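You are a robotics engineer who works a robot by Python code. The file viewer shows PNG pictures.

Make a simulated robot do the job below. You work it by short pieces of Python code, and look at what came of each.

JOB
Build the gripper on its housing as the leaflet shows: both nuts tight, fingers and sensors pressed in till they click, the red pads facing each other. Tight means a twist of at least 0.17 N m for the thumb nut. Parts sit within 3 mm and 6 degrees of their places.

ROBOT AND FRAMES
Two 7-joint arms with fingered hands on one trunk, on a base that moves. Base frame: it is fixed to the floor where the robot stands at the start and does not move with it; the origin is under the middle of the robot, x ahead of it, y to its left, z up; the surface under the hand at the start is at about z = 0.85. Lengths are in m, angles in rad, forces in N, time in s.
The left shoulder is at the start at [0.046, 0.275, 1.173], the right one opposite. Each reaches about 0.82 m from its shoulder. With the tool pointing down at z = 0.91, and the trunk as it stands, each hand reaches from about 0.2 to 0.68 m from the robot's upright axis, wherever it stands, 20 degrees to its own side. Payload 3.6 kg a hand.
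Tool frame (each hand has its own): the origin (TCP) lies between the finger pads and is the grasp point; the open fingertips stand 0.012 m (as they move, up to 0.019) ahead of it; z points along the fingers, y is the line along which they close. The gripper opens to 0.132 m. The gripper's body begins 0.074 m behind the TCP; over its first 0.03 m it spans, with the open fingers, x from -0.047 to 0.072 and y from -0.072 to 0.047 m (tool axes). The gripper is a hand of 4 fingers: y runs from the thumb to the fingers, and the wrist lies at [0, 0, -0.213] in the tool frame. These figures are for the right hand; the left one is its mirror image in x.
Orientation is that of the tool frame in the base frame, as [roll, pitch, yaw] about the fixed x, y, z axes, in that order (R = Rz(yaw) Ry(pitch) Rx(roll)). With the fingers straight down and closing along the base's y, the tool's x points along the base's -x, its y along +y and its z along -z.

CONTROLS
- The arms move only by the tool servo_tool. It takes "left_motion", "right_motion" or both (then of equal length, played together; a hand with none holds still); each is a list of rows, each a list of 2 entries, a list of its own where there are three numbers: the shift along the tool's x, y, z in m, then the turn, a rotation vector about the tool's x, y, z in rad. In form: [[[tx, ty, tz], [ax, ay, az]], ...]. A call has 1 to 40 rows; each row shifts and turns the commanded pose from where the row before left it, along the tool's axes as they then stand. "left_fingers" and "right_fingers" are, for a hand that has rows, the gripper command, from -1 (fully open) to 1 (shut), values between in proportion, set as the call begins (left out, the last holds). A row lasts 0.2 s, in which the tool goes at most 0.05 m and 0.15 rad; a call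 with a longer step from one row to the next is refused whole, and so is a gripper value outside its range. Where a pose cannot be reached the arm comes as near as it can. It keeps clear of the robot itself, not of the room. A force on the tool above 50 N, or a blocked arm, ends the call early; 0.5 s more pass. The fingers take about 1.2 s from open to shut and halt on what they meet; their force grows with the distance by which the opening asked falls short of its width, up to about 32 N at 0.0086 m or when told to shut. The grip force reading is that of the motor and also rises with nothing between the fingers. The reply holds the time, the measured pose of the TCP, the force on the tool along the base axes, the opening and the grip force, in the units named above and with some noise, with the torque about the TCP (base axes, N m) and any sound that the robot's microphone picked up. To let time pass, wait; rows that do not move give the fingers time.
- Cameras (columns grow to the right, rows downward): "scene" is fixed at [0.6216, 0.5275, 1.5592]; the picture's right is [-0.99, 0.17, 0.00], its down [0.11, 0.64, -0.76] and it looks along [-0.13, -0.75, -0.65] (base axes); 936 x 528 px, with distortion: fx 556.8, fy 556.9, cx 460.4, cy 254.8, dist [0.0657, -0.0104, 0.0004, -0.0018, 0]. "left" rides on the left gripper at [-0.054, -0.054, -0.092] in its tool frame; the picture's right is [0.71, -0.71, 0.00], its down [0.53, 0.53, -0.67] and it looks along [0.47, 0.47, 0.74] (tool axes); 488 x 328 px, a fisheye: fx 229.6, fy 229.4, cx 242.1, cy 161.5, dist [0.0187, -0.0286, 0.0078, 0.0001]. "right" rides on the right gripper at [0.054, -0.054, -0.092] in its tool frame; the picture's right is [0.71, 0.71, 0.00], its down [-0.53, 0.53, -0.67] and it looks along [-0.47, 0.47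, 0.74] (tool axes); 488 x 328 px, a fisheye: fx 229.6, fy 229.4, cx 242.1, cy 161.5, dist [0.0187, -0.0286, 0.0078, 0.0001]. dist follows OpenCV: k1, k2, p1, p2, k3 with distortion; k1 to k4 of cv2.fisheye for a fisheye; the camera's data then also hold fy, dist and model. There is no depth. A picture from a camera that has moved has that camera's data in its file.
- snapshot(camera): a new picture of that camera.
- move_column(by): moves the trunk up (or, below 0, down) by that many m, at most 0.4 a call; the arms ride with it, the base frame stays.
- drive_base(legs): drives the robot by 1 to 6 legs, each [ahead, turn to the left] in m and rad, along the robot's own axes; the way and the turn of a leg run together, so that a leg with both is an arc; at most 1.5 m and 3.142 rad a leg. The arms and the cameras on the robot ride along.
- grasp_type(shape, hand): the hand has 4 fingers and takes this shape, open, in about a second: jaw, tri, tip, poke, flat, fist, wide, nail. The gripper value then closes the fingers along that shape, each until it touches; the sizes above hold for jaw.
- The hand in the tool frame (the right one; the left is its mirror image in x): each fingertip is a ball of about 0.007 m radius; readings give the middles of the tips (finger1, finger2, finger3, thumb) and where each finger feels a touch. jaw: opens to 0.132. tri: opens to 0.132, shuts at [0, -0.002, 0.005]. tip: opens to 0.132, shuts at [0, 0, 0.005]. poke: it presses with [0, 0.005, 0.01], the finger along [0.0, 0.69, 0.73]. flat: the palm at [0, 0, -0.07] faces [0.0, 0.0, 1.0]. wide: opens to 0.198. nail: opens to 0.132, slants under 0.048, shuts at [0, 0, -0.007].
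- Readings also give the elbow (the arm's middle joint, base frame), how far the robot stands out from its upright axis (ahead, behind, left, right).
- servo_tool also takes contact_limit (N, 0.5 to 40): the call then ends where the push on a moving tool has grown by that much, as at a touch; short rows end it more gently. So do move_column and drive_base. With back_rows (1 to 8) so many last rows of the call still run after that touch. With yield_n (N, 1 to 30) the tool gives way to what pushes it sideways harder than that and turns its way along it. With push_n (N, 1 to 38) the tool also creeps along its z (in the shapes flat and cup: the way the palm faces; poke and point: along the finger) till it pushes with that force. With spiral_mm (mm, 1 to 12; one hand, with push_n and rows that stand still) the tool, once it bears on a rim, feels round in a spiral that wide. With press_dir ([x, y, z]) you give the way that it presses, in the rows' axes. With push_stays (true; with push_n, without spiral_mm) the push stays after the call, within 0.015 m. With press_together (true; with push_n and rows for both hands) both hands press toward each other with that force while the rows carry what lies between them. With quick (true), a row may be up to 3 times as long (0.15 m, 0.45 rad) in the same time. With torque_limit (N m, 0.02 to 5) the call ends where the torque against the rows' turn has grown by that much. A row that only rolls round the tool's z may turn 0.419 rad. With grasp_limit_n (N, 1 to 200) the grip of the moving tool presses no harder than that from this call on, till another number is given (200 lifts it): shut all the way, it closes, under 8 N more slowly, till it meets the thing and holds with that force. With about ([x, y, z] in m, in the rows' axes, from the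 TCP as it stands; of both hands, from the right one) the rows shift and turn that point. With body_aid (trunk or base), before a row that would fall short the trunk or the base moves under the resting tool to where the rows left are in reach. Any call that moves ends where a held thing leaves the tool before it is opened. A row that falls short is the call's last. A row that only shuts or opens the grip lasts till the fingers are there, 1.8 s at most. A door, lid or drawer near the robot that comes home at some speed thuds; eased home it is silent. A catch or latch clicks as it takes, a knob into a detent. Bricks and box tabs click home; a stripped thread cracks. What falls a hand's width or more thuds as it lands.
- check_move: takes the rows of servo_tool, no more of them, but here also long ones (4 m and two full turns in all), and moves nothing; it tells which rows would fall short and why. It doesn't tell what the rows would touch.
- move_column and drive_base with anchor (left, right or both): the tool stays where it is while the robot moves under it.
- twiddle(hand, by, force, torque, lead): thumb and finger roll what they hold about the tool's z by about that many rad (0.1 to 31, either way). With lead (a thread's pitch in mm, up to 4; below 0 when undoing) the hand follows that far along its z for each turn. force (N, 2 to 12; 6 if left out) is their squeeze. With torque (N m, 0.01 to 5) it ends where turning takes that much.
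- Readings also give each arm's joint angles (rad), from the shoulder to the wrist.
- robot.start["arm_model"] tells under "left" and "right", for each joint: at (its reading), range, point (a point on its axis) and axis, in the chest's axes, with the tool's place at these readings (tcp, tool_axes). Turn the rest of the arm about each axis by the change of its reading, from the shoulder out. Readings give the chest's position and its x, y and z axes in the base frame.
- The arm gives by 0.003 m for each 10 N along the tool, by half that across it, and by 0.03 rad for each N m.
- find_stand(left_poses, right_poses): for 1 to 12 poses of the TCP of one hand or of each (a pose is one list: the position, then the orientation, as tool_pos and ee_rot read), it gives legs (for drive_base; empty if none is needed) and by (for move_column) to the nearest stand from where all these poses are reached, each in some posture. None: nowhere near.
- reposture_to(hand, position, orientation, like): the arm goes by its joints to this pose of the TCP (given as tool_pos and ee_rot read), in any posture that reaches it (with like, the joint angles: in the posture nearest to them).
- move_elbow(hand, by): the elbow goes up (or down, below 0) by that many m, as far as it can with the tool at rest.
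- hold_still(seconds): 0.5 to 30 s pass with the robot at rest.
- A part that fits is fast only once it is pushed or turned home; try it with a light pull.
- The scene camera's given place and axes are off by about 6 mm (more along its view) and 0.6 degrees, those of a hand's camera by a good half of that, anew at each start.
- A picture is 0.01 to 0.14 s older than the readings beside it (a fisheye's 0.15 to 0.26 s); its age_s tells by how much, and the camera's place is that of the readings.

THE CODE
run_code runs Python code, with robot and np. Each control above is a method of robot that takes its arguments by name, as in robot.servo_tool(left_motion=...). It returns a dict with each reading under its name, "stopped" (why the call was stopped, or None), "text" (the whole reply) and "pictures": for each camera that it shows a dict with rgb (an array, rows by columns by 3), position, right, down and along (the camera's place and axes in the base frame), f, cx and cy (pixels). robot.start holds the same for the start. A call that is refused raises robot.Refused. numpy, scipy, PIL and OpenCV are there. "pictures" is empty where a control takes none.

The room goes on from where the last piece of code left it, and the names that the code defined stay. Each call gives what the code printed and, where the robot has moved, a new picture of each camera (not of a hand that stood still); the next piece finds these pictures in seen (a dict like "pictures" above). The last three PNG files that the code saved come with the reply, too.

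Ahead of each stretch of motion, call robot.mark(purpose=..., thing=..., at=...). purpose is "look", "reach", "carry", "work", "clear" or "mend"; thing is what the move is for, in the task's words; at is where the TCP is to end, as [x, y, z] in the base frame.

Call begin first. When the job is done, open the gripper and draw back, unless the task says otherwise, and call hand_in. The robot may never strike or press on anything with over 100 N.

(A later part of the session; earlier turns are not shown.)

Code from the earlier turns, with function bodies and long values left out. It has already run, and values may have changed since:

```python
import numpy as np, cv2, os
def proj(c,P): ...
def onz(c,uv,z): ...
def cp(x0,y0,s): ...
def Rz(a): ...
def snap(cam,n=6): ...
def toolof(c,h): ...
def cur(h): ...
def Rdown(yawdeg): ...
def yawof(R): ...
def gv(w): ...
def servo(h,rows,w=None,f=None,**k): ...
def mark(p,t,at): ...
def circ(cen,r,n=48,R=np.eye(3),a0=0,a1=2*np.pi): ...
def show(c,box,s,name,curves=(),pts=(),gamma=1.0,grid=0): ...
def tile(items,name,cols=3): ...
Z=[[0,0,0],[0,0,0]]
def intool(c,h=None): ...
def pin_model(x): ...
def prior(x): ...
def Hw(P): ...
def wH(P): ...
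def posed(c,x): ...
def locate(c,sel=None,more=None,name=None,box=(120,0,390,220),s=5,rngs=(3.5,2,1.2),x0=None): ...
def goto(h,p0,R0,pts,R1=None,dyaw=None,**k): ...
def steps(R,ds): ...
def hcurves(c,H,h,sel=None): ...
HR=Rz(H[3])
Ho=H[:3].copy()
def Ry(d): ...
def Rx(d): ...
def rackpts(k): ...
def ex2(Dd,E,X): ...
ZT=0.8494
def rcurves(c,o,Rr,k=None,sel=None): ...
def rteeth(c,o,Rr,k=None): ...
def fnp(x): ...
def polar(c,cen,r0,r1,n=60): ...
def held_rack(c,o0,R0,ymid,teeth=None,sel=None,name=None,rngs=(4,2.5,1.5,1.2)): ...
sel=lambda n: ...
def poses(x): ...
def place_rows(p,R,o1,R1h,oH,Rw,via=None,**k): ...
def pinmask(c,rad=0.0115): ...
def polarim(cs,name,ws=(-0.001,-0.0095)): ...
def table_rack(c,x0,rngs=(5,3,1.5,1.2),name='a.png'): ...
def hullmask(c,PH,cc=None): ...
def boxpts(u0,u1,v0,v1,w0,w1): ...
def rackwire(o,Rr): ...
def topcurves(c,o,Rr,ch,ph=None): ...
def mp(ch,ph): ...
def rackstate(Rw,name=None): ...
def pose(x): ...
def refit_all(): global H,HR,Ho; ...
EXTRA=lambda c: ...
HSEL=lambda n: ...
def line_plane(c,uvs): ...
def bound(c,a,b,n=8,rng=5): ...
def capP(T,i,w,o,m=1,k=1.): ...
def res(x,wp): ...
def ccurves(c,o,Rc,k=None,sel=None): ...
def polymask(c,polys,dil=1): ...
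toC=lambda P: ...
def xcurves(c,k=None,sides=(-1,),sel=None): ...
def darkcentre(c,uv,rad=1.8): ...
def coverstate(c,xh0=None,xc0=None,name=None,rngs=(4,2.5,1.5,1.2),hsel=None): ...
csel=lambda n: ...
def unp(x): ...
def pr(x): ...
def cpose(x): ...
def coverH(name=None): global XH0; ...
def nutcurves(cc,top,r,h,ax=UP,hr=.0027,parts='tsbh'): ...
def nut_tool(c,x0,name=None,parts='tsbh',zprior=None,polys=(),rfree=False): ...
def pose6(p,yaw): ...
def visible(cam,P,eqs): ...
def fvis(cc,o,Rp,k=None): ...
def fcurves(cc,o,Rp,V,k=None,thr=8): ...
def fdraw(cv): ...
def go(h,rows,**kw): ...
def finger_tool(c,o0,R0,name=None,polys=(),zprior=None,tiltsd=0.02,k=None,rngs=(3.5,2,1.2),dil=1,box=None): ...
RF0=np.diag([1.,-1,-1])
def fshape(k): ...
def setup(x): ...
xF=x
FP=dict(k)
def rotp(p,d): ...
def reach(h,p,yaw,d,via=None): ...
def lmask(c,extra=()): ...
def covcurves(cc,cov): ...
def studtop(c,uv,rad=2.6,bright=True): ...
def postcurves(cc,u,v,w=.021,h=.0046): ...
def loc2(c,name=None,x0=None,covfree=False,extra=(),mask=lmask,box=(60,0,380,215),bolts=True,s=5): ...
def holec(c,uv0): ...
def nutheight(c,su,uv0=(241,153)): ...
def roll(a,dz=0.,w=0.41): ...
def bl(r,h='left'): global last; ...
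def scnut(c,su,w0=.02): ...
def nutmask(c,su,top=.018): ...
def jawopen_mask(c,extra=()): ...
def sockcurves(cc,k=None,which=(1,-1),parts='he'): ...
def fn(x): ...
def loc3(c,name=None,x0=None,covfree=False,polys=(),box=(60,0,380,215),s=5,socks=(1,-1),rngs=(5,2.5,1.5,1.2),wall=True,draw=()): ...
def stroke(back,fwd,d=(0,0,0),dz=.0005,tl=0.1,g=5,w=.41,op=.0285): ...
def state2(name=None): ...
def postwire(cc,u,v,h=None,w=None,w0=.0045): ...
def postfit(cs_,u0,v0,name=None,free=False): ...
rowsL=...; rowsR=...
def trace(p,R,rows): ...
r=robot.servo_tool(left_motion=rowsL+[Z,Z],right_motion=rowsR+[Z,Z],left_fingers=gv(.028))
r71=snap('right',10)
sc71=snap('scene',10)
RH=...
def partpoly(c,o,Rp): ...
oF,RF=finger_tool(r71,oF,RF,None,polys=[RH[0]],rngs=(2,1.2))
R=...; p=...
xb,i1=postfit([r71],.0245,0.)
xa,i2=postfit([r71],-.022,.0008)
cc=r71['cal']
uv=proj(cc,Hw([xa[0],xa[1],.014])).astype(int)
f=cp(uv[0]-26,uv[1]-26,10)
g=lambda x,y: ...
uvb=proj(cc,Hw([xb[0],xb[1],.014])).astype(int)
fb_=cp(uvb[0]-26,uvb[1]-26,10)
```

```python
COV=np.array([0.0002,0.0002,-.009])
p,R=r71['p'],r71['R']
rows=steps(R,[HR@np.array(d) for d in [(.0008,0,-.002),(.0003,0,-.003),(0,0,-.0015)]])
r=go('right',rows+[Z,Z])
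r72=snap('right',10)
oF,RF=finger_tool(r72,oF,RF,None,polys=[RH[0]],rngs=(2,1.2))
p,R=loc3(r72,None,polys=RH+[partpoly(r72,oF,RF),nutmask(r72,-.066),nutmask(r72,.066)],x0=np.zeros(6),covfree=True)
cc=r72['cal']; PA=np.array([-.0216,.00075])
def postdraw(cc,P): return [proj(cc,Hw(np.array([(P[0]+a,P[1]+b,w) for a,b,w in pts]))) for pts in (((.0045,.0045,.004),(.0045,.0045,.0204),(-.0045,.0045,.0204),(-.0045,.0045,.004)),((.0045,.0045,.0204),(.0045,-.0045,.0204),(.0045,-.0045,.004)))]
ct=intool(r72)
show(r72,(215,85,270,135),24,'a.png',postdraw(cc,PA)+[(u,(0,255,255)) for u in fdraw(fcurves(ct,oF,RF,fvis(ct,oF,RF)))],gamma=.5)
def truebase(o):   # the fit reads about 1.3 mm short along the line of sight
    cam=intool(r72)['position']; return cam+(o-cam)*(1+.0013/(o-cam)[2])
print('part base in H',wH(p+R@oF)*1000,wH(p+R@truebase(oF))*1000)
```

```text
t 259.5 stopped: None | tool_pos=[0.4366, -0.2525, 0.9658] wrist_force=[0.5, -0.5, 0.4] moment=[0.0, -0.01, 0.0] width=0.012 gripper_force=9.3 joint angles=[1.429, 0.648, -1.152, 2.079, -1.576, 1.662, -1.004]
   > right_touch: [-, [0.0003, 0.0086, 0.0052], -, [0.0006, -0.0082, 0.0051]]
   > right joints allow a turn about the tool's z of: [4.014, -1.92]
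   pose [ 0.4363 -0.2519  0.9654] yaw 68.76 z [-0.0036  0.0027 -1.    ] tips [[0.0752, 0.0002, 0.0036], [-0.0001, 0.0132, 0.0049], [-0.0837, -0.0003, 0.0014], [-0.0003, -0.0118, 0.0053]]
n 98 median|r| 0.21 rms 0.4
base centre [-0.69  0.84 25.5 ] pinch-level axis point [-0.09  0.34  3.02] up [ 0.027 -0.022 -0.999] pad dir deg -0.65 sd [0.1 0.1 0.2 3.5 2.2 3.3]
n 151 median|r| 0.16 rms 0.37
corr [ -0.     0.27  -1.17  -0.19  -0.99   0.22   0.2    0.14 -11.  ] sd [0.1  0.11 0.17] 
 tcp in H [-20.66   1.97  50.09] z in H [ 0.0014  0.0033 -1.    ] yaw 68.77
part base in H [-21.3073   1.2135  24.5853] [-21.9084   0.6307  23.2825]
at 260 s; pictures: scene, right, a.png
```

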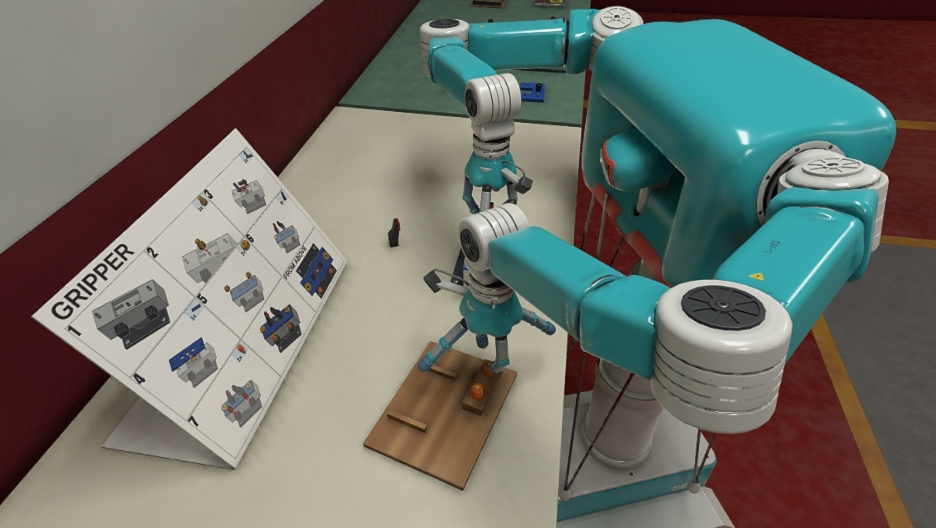

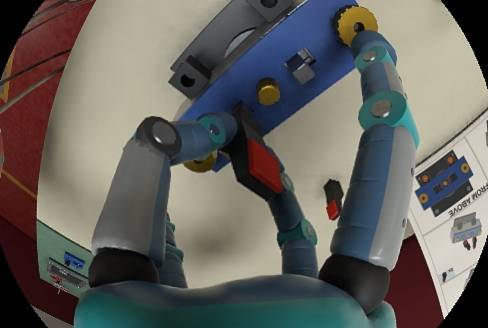

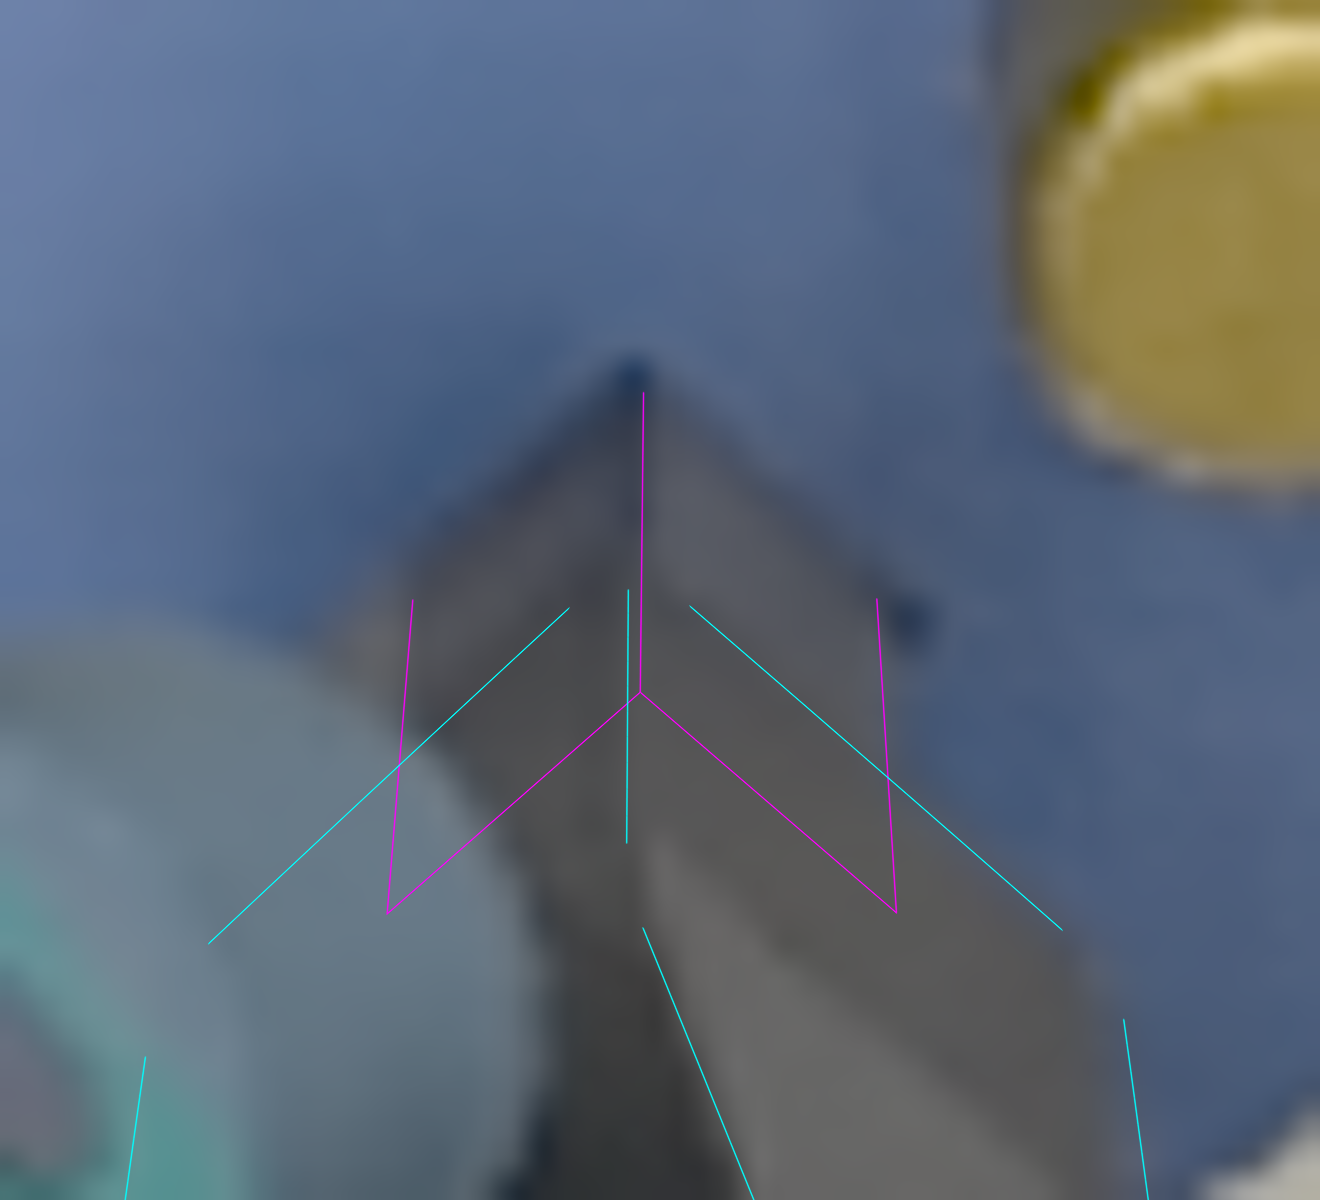

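```python
rows=steps(R,[HR@np.array(d) for d in [(.0002,-.0001,-.0015)]+[(0,0,-.0015)]*3+[(0,0,-.002)]*6])
r=go('right',rows+[Z,Z],contact_limit=3)
def rstate(name=None,box=(140,0,420,190)):
    global oF,RF
    c=snap('right',10); oF,RF=finger_tool(c,oF,RF,None,polys=[RH[0]],rngs=(3,2,1.2))
    p,R=loc3(c,name,polys=RH+[partpoly(c,oF,RF),nutmask(c,-.066),nutmask(c,.066)]+XM(c),x0=np.zeros(6),box=box)
    print('part base in H',np.round(wH(p+R@truebase(oF))*1000,2),'up in H',np.round(HR.T@R@RF[:,2],3)); return c,p,R
XM=lambda c:[]
r73,p,R=rstate('a.png')
```

```text
t 262.3 stopped: stopped in row 11 (right hand): the force on the tool changed by as much as was asked; the commanded pose now lies on the row's line, as far along as the tool got | tool_pos=[0.4373, -0.2526, 0.9486] wrist_force=[0.0, -0.7, -0.3] moment=[-0.02, -0.02, -0.02] width=0.0121 gripper_force=8.9 joint angles=[1.401, 0.641, -1.18, 2.079, -1.618, 1.642, -1.009]
   > right_touch: [-, [-0.0003, 0.0083, 0.0053], -, [0.0, -0.0077, 0.0053]]
   > right joints allow a turn about the tool's z of: [4.014, -1.92]
   > heard: snap
   > stopped in row 11 (right hand): the force on the tool changed by as much as was asked; the commanded pose now lies on the row's line, as far along as the tool got
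   pose [ 0.4368 -0.2529  0.9494] yaw 68.79 z [-0.0021  0.0021 -1.    ] tips [[0.0752, 0.0002, 0.0036], [-0.0001, 0.0132, 0.0049], [-0.0837, -0.0003, 0.0014], [-0.0003, -0.0118, 0.0053]]
n 79 median|r| 0.17 rms 0.36
base centre [-0.89  2.31 25.59] pinch-level axis point [-0.55  1.22  3.12] up [ 0.015 -0.049 -0.999] pad dir deg -1.2 sd [0.1 0.2 0.2 3.4 2.6 4. ]
n 145 median|r| 0.17 rms 0.34
corr [-0.02  0.63 -2.03 -0.32 -1.15  1.22  0.2   0.2  -9.  ] sd [0.08 0.09 0.1 ] 
 tcp in H [-21.03   1.33  33.22] z in H [ 0.0013  0.0015 -1.    ] yaw 68.86
part base in H [-22.48  -1.55   6.33] up in H [0.014 0.047 0.999]
at 262 s; pictures: scene, right, a.png
```

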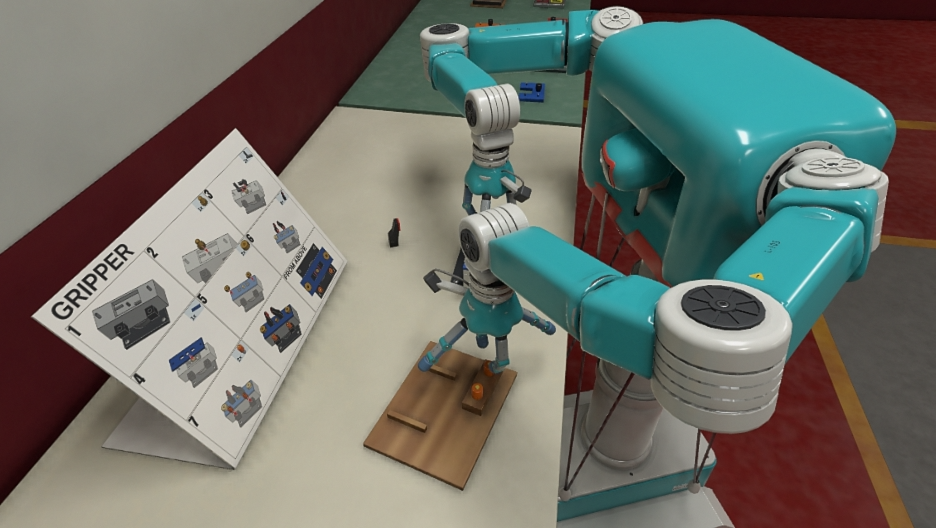

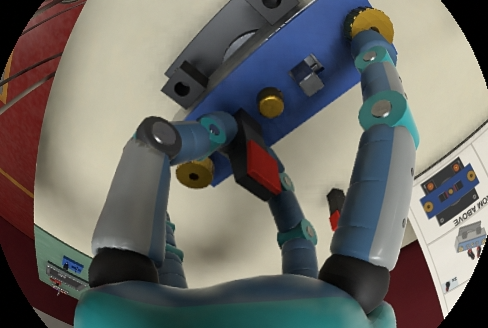

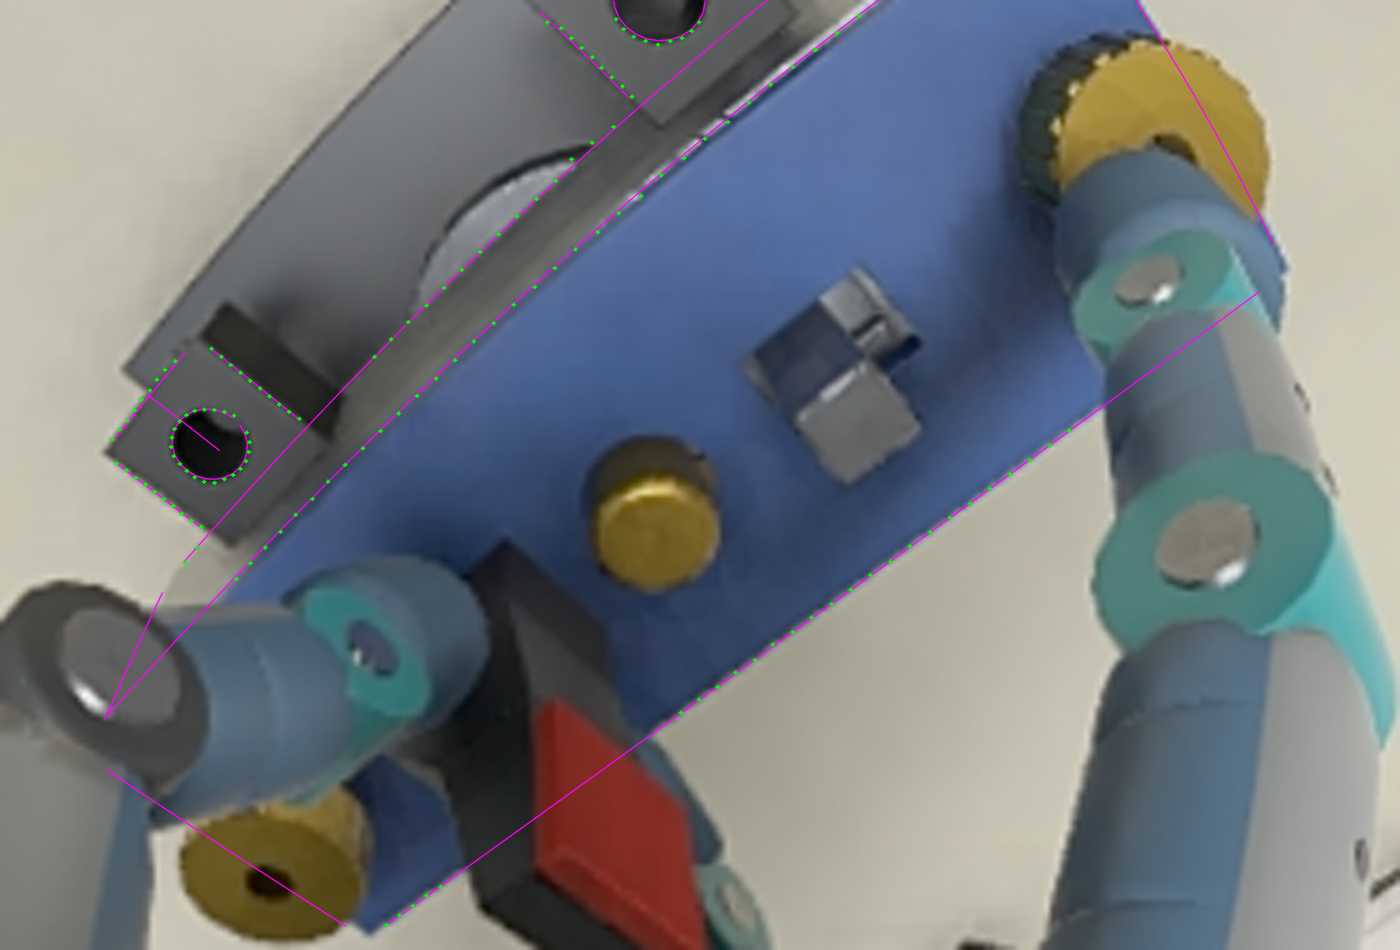

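```python
mark('work','finger',Hw([-.0255,.0005,.032]))
rows=steps(R,[HR@np.array(d) for d in [(-.0014,-.0003,0),(-.0015,-.0003,0),(-.0013,0,0)]])
r=go('right',rows+[Z],contact_limit=4,grasp_limit_n=14)
r=go('right',steps(R,[(0,0,-.0008)]*5)+[Z,Z],contact_limit=8)
r74,p,R=rstate('a.png')
```

```text
t 263.2 stopped: None | tool_pos=[0.4356, -0.2564, 0.9481] wrist_force=[0.0, 0.1, -0.3] moment=[0.0, 0.0, 0.0] width=0.0116 gripper_force=14.1 joint angles=[1.398, 0.653, -1.178, 2.089, -1.616, 1.641, -1.011]
   > right_touch: [-, [0.0005, 0.0084, 0.0051], -, [0.0001, -0.0079, 0.0044]]
   > right joints allow a turn about the tool's z of: [4.014, -1.92]
   pose [ 0.4361 -0.2558  0.9482] yaw 68.72 z [-0.0018  0.0023 -1.    ] tips [[0.0752, 0.0002, 0.0036], [-0.0001, 0.0132, 0.0049], [-0.0837, -0.0003, 0.0014], [-0.0003, -0.0118, 0.0053]]
t 264.8 stopped: None | tool_pos=[0.4366, -0.2563, 0.9474] wrist_force=[0.1, 0.3, 5.9] moment=[0.03, -0.02, 0.02] width=0.0116 gripper_force=14.0 joint angles=[1.396, 0.651, -1.18, 2.089, -1.621, 1.641, -1.009]
   > right_touch: [-, [0.0002, 0.0087, 0.0047], -, [-0.0005, -0.008, 0.0053]]
   > right joints allow a turn about the tool's z of: [4.014, -1.92]
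   pose [ 0.4368 -0.2558  0.9479] yaw 68.66 z [-0.0004  0.0027 -1.    ] tips [[0.0752, 0.0002, 0.0036], [-0.0001, 0.0132, 0.0049], [-0.0837, -0.0003, 0.0014], [-0.0003, -0.0118, 0.0053]]
n 76 median|r| 0.18 rms 0.43
base centre [-0.95  2.38 24.54] pinch-level axis point [-0.54  1.26  2.07] up [ 0.018 -0.05  -0.999] pad dir deg -1.41 sd [0.1 0.2 0.3 3.8 2.7 4. ]
n 135 median|r| 0.18 rms 0.4
corr [-0.66 -0.09 -1.73 -0.42 -1.04  1.45  0.2   0.2  -9.01] sd [0.08 0.08 0.09] 
 tcp in H [-24.65   0.62  32.02] z in H [ 0.0024  0.0002 -1.    ] yaw 68.74
part base in H [-26.15  -2.36   6.18] up in H [0.016 0.049 0.999]
at 265 s; pictures: scene, right, a.png
```

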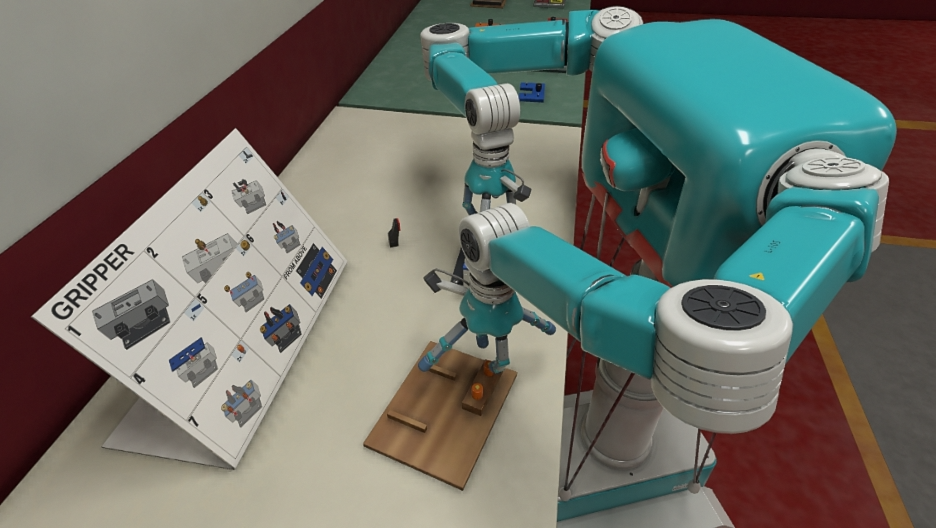

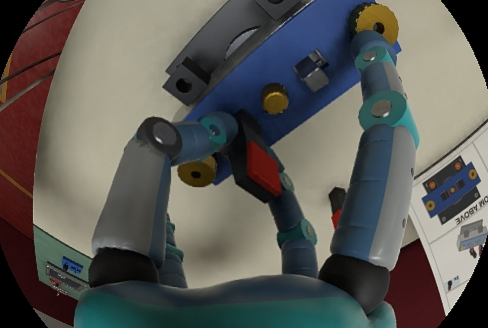

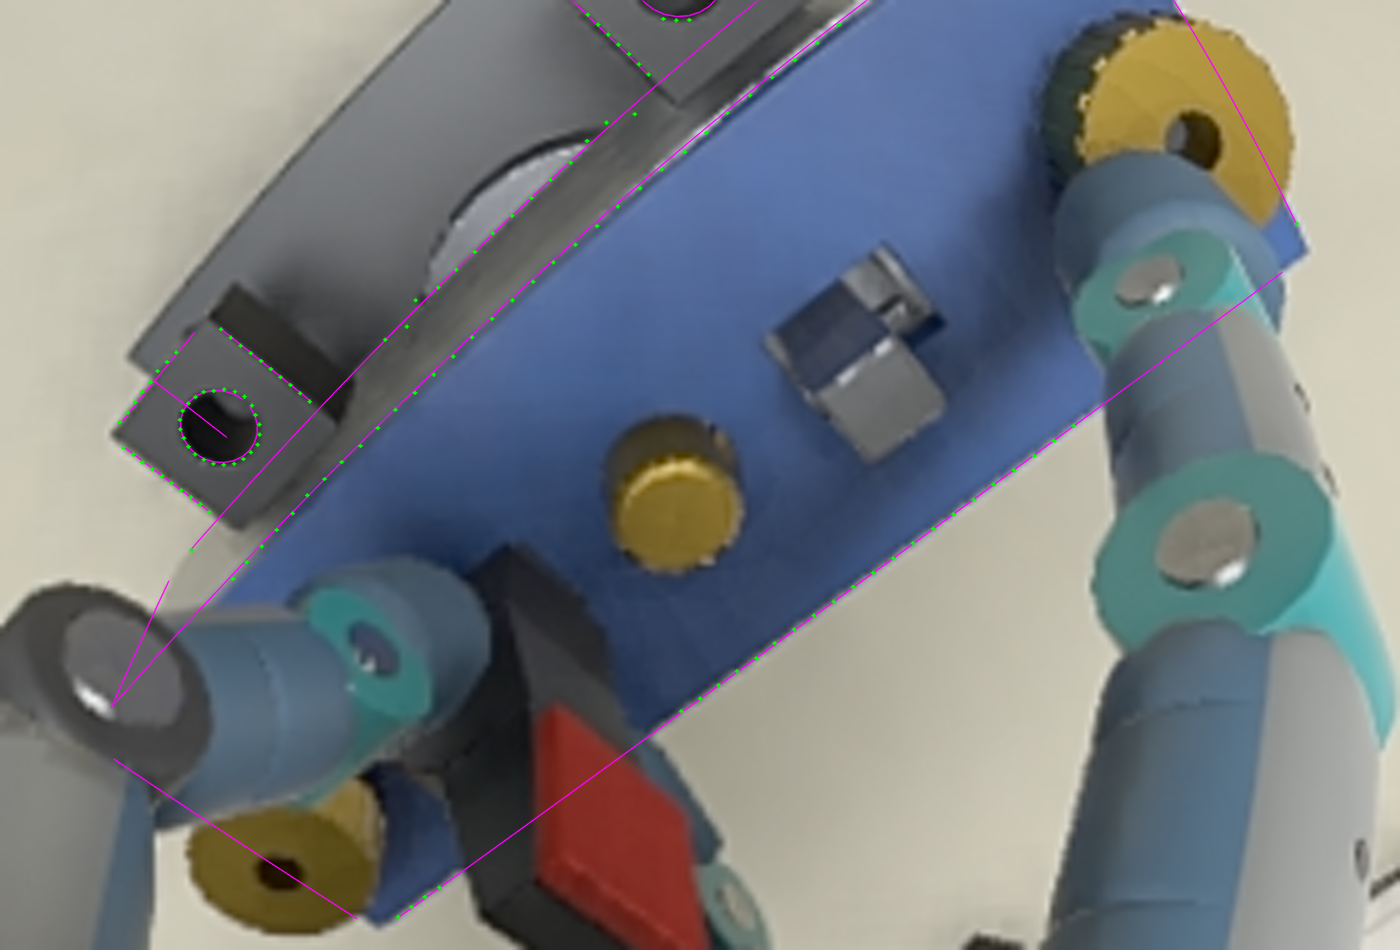

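```python
r=go('right',steps(R,[(0,0,.001)]*8)+[Z,Z],contact_limit=9)
r=bl(robot.hold_still(seconds=0.5),'right')
r75,p,R=rstate(None)
ct=intool(r75); show(r75,(200,95,300,205),11,'a.png',[(u,(0,255,255)) for u in fdraw(fcurves(ct,oF,RF,fvis(ct,oF,RF)))],gamma=.5);
```

```text
t 267.0 stopped: None | tool_pos=[0.4373, -0.257, 0.951] wrist_force=[0.3, -0.2, -7.7] moment=[-0.02, 0.03, -0.03] width=0.0108 gripper_force=14.1 joint angles=[1.401, 0.653, -1.175, 2.089, -1.611, 1.644, -1.009]
   > right_touch: [-, [0.0, 0.0094, 0.0061], -, [-0.0001, -0.0075, 0.0051]]
   > right joints allow a turn about the tool's z of: [4.014, -1.92]
   pose [ 0.4373 -0.2556  0.9497] yaw 68.70 z [-0.0038  0.0024 -1.    ] tips [[0.0752, 0.0002, 0.0036], [-0.0001, 0.013, 0.0059], [-0.0837, -0.0003, 0.0014], [-0.0003, -0.0118, 0.0053]]
t 267.5 stop: None | pos [0.4374, -0.257, 0.9511] F [0.3, -0.9, -6.8] M [0.0, -0.02, 0.03] w 0.0108 g 14.1 j7 -1.009
   > right_touch: [-, [-0.0001, 0.0095, 0.0061], -, [-0.0002, -0.0088, 0.0058]]
n 81 median|r| 0.23 rms 0.47
base centre [-0.84  1.49 26.26] pinch-level axis point [-0.34  1.06  3.77] up [ 0.022 -0.019 -1.   ] pad dir deg -0.29 sd [0.1 0.2 0.3 4.3 2.8 4. ]
n 136 median|r| 0.2 rms 0.4
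corr [-1.08 -0.41 -0.88 -0.47 -1.1   1.26  0.2   0.2  -9.01] sd [0.08 0.09 0.1 ] 
 tcp in H [-24.67   0.38  34.78] z in H [ 0.0011  0.0032 -1.    ] yaw 68.76
part base in H [-26.07  -1.61   7.2 ] up in H [0.021 0.016 1.   ]
at 268 s; pictures: scene, a.png
```

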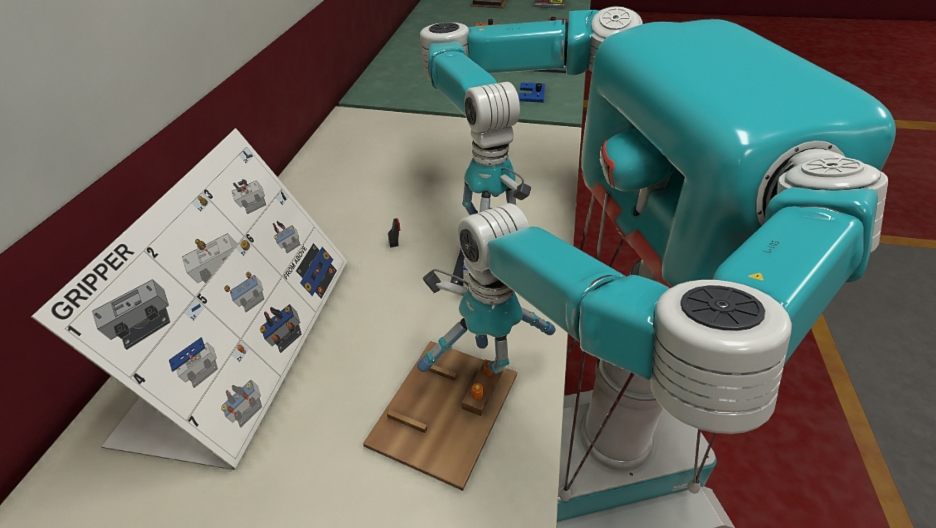

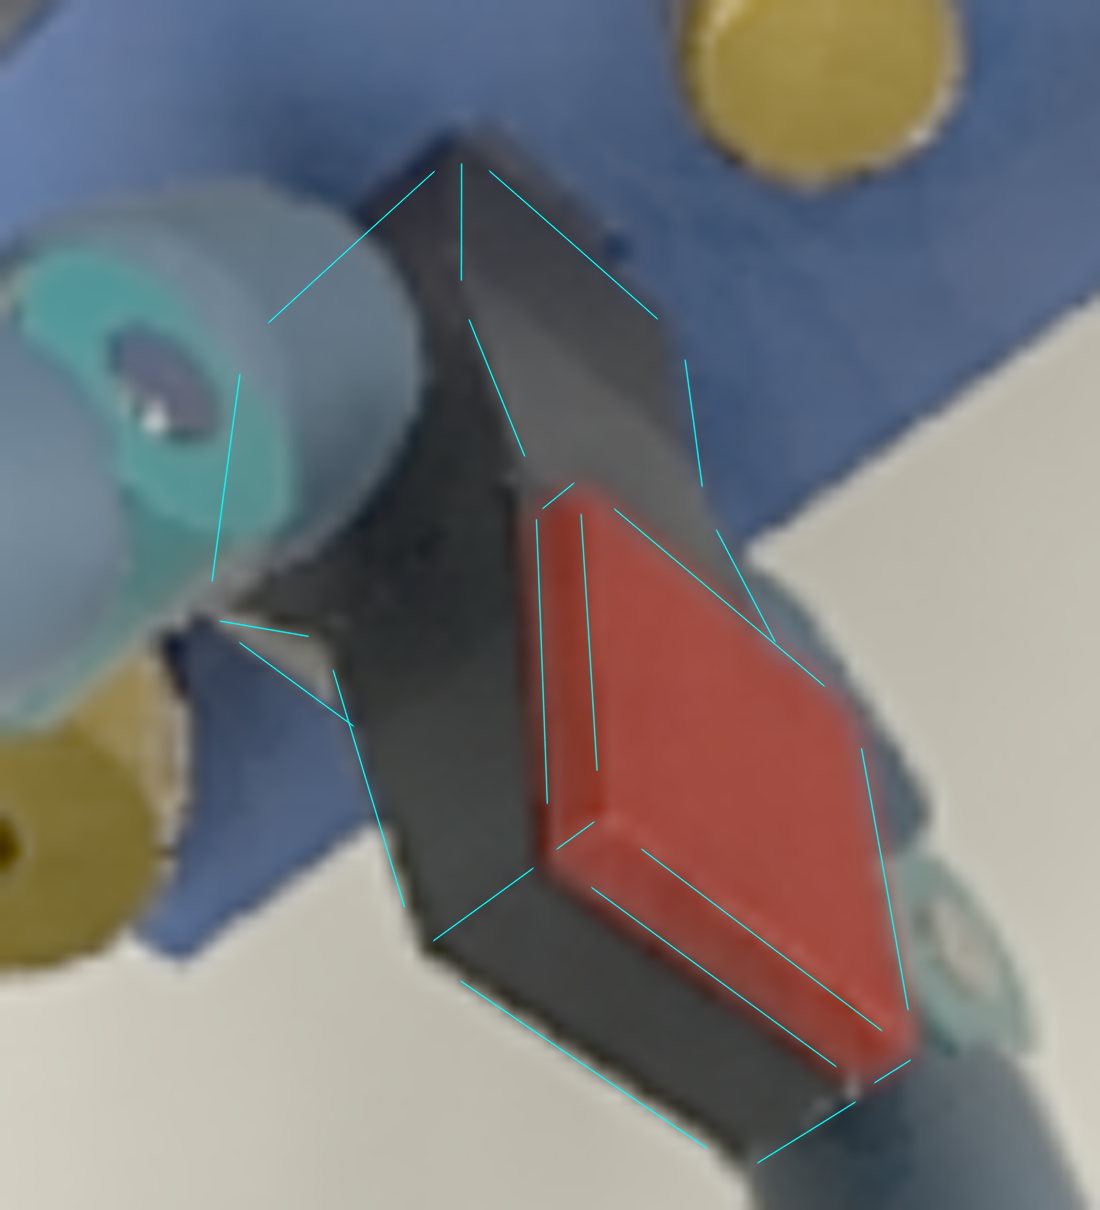

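```python
mark('clear','finger',Hw([-.025,0,.09]))
r=bl(robot.servo_tool(right_motion=steps(R,[(0,0,-.0018),(0,0,-.0015)]),grasp_limit_n=5),'right')
r=bl(robot.servo_tool(right_motion=[Z],right_fingers=gv(.032)),'right')
r76=snap('right',10)
p,R=cur('right')
F1=np.array([xF[3],xF[4],ZT]); yF1=np.degrees(xF[5])+180; print(F1,yF1)
tg=F1+[0,0,.0275+.012]
mark('reach','finger',F1+[0,0,.0275])
rows=goto('right',p,R,[p+[0,0,.062],np.r_[tg[:2],0.965],tg],Rdown(yF1),dyaw=yF1-428.7,rnd=0.018,vmax=0.035,turn=(.18,.78))
for a,Ra in trace(p,R,rows): print(np.round(wH(a)*1000),round(yawof(Ra)),np.round((a-F1)*1000))
print(robot.check_move(right_motion=rows)['text'])
```

```text
t 268.4 stop: None | pos [0.4358, -0.2566, 0.9484] F [0.6, -0.2, 0.9] M [-0.02, 0.04, -0.02] w 0.0109 g 5.3 j7 -1.009
   > right_touch: [-, [-0.001, 0.0084, 0.0058], -, [0.0002, -0.0081, 0.0063]]
t 269.9 stop: None | pos [0.4357, -0.2567, 0.9483] F [0.7, -1.1, 0.3] M [0.01, 0.02, -0.01] w 0.0302 g 0.1 j7 -1.009
[ 0.6072 -0.3386  0.8494] 364.3078992688802
[-25.   1.  42.] 69 [-172.   83.  107.]
[-25.   1.  58.] 69 [-172.   83.  123.]
[-25.   1.  79.] 69 [-172.   83.  143.]
[-26.  -9.  93.] 66 [-162.   78.  158.]
[-27. -29.  89.] 60 [-144.   69.  154.]
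[-29. -49.  84.] 53 [-127.   61.  149.]
[-30. -68.  80.] 46 [-109.   53.  144.]
[-32. -88.  75.] 39 [-91.  44. 140.]
[ -33. -107.   70.] 33 [-74.  36. 135.]
[ -35. -127.   66.] 26 [-56.  27. 130.]
[ -37. -146.   61.] 19 [-39.  19. 126.]
[ -38. -166.   56.] 12 [-21.  10. 121.]
[ -39. -184.   48.] 6 [ -5.   2. 113.]
[ -40. -189.   29.] 4 [ 0.  0. 94.]
[ -40. -189.    9.] 4 [ 0.  0. 74.]
[ -40. -189.   -8.] 4 [ 0.  0. 57.]
[ -40. -189.  -19.] 4 [ 0.  0. 45.]
[ -40. -189.  -25.] 4 [ 0.  0. 39.]
every row is in reach
right fingertips at the last pose, as now bent (base frame): [[0.703, -0.332, 0.899], [0.609, -0.362, 0.884], [0.512, -0.347, 0.899], [0.606, -0.317, 0.884]]
at 270 s; pictures: scene, right
```

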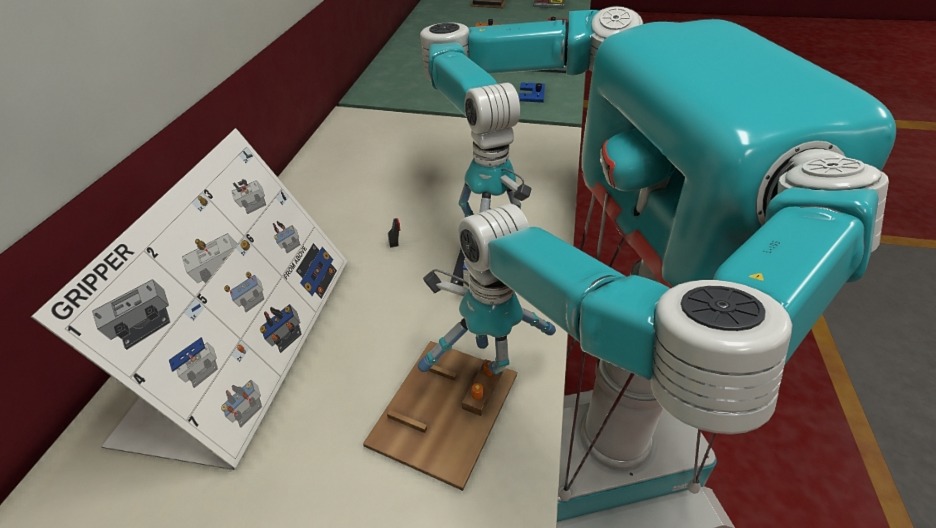

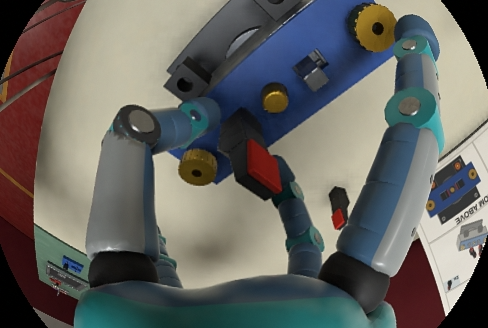

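```python
r=go('right',rows+[Z,Z])
r77=snap('right',10); p,R=toolof(r77,'right')
o,Rp=finger_tool(r77,R.T@(F1-p),R.T@Rz(xF[5]),'a.png',zprior=(p[2]-ZT,.0005),tiltsd=.002)
# the installed finger, from the picture taken after letting go
RHO=[[(88,250),(112,130),(124,108),(150,106),(182,104),(196,96),(216,98),(222,114),(214,132),(180,146),(160,160),(156,250)],[(392,34),(404,14),(424,15),(440,40),(440,90),(443,125),(405,275),(322,262),(340,210),(382,130),(386,100),(394,66)],[(268,155),(285,155),(303,190),(322,235),(322,275),(284,275),(276,205)]]
oA,RA=finger_tool(r76,oF,RF,'b.png',polys=[RHO[0]],rngs=(4,2,1.2))
p6,R6=loc3(r76,None,polys=RHO+[partpoly(r76,oA,RA),nutmask(r76,-.066),nutmask(r76,.066)],x0=np.zeros(6))
print('installed: base in H',np.round(wH(p6+R6@oA)*1000,2),np.round(wH(p6+R6@truebase(oA))*1000,2),'up',np.round(HR.T@R6@RA[:,2],3),'pad',np.round(HR.T@R6@RA[:,0],3))
```

```text
t 274.0 stopped: None | tool_pos=[0.607, -0.3394, 0.8883] wrist_force=[-0.6, -0.4, -0.3] moment=[-0.04, 0.0, -0.03] width=0.0302 gripper_force=0.1 joint angles=[1.29, 0.745, -1.204, 1.532, -1.703, 1.524, -0.555]
   > right joints allow a turn about the tool's z of: [3.665, -2.443]
   pose [ 0.6076 -0.3388  0.8889] yaw 4.20 z [-0.0033  0.0023 -1.    ] tips [[0.0959, -0.0004, -0.0097], [-0.0003, 0.0232, 0.0063], [-0.0959, 0.0002, -0.0082], [-0.0005, -0.0231, 0.006]]
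n 144 median|r| 0.21 rms 0.42
base centre [-0.19  0.89 40.32] pinch-level axis point [-0.22  0.72 17.82] up [-0.002 -0.008 -1.   ] pad dir deg 177.4 sd [0.1 0.1 0.1 1.3 1.6 3.2]
n 86 median|r| 0.24 rms 0.43
base centre [-0.38  1.2  25.34] pinch-level axis point [-0.02  0.38  2.86] up [ 0.016 -0.037 -0.999] pad dir deg -0.93 sd [0.1 0.1 0.2 3.6 2.5 3.3]
n 139 median|r| 0.18 rms 0.35
corr [ 0.45  0.07 -0.87 -0.2  -1.25  1.2   0.2   0.2  -9.  ] sd [0.08 0.08 0.1 ] 
 tcp in H [-24.64   0.85  33.42] z in H [ 0.0014  0.0025 -1.    ] yaw 68.83
installed: base in H [-24.98  -0.29   8.08] [-25.58  -0.88   6.78] up [0.015 0.034 0.999] pad [ 1.     0.017 -0.015]
at 274 s; pictures: scene, right, a.png, b.png
```

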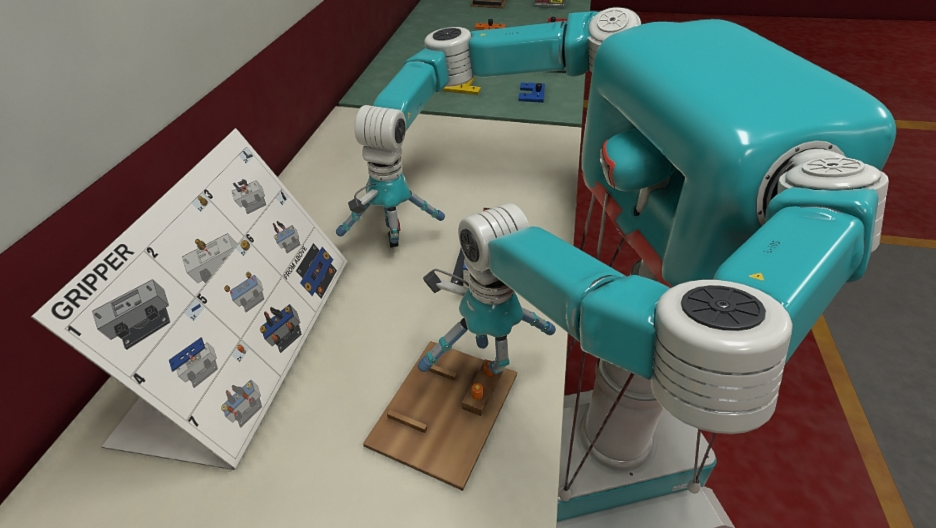

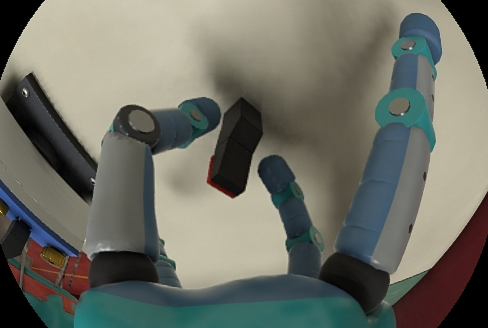

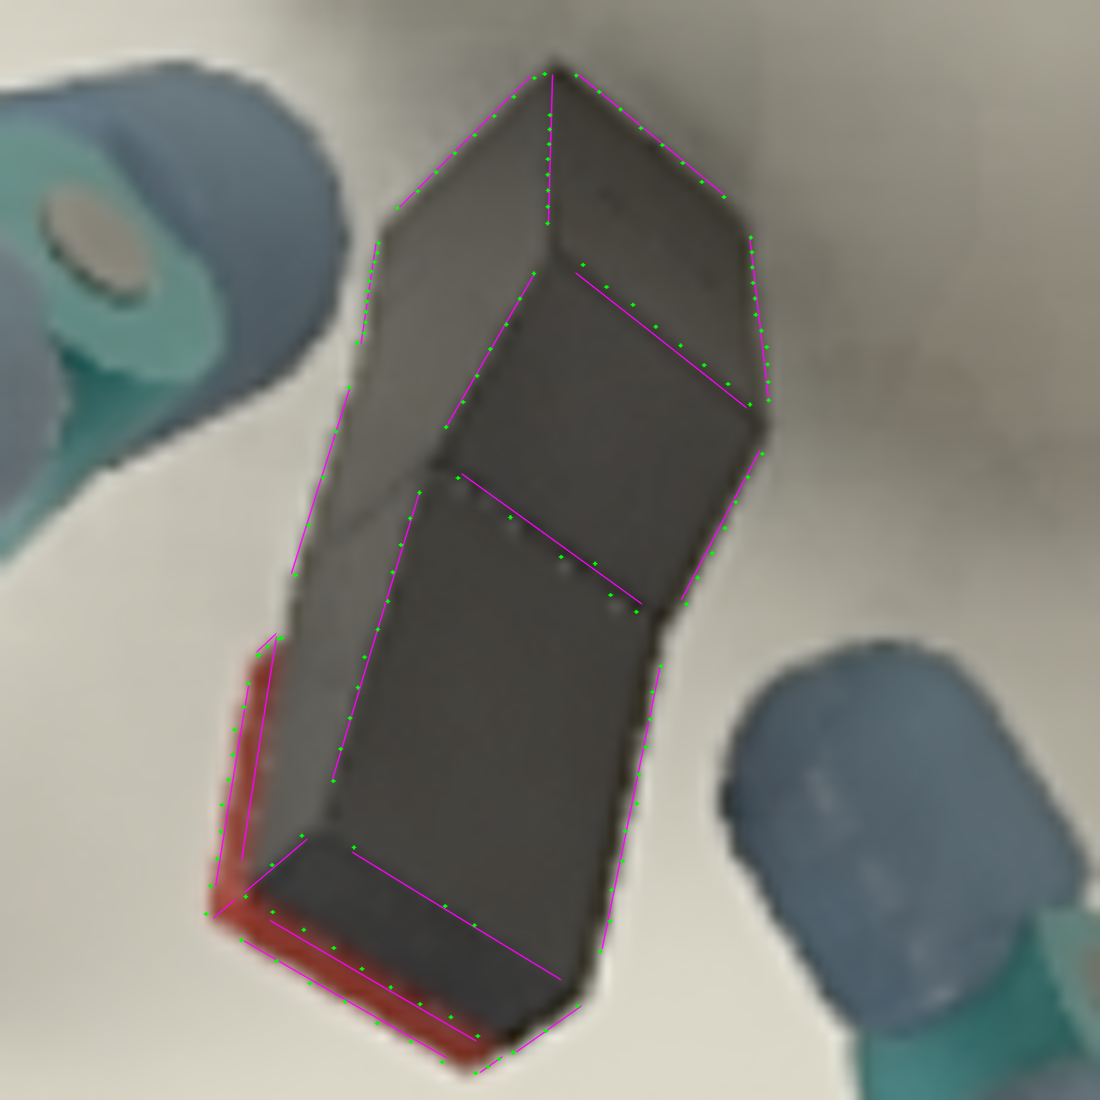

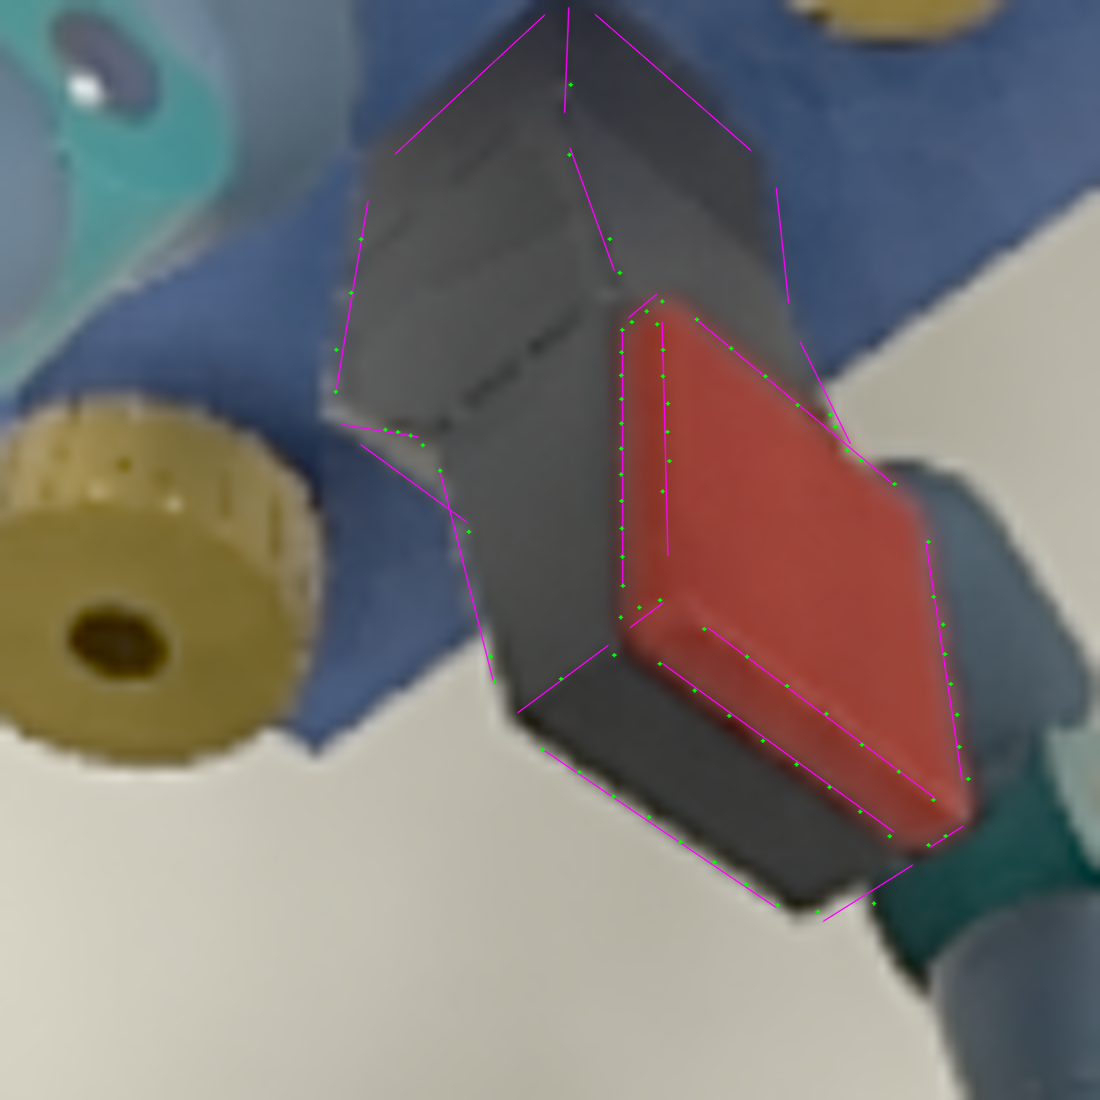

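```python
rows=[[[.0002,.0005,.005],[0,0,-.02]],[[0,0,.005],[0,0,-.02]],[[0,0,.0024],[0,0,0]]]
r=go('right',rows)
r=servo('right',[Z,Z,Z,Z],f=1,grasp_limit_n=7)
r78=snap('right',10); p,R=toolof(r78,'right')
oF,RF=finger_tool(r78,np.array([0,0,.0272]),RF0@Rz(np.pi),'a.png',polys=[RH[0]]); FB1=(oF.copy(),RF.copy(),p[2]-ZT); print(FB1[2])
```

```text
t 275.1 stopped: None | tool_pos=[0.6062, -0.3408, 0.8769] wrist_force=[0.1, -0.5, 0.0] moment=[0.02, 0.0, -0.03] width=0.0302 gripper_force=0.0 joint angles=[1.272, 0.74, -1.216, 1.531, -1.724, 1.501, -0.593]
   > right joints allow a turn about the tool's z of: [3.665, -2.269]
   pose [ 0.6091 -0.3391  0.8769] yaw 6.42 z [ 0.0036  0.0016 -1.    ] tips [[0.0959, -0.0004, -0.0097], [-0.0003, 0.0232, 0.0063], [-0.0959, 0.0002, -0.0082], [-0.0005, -0.0231, 0.006]]
t 277.2 stopped: None | tool_pos=[0.6062, -0.3408, 0.877] wrist_force=[-0.8, -1.2, 0.2] moment=[-0.01, -0.01, 0.03] width=0.0136 gripper_force=7.0 joint angles=[1.272, 0.74, -1.216, 1.531, -1.723, 1.501, -0.593]
   > right_touch: [-, [-0.0006, 0.0081, 0.005], -, [0.0002, -0.0085, 0.0046]]
   > right joints allow a turn about the tool's z of: [3.665, -2.269]
   pose [ 0.6092 -0.3392  0.8771] yaw 6.42 z [ 0.0036  0.0019 -1.    ] tips [[0.0796, -0.0004, 0.002], [0.0001, 0.0133, 0.0046], [-0.0792, 0.0004, 0.0034], [-0.0003, -0.0124, 0.0046]]
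n 110 median|r| 0.29 rms 0.53
base centre [ 0.19 -0.12 26.43] pinch-level axis point [ 0.41 -0.52  3.93] up [ 0.01  -0.018 -1.   ] pad dir deg -179.74 sd [0.1 0.1 0.1 2.4 2.5 4.9]
0.02771962510922643
at 277 s; pictures: scene, right, a.png
```

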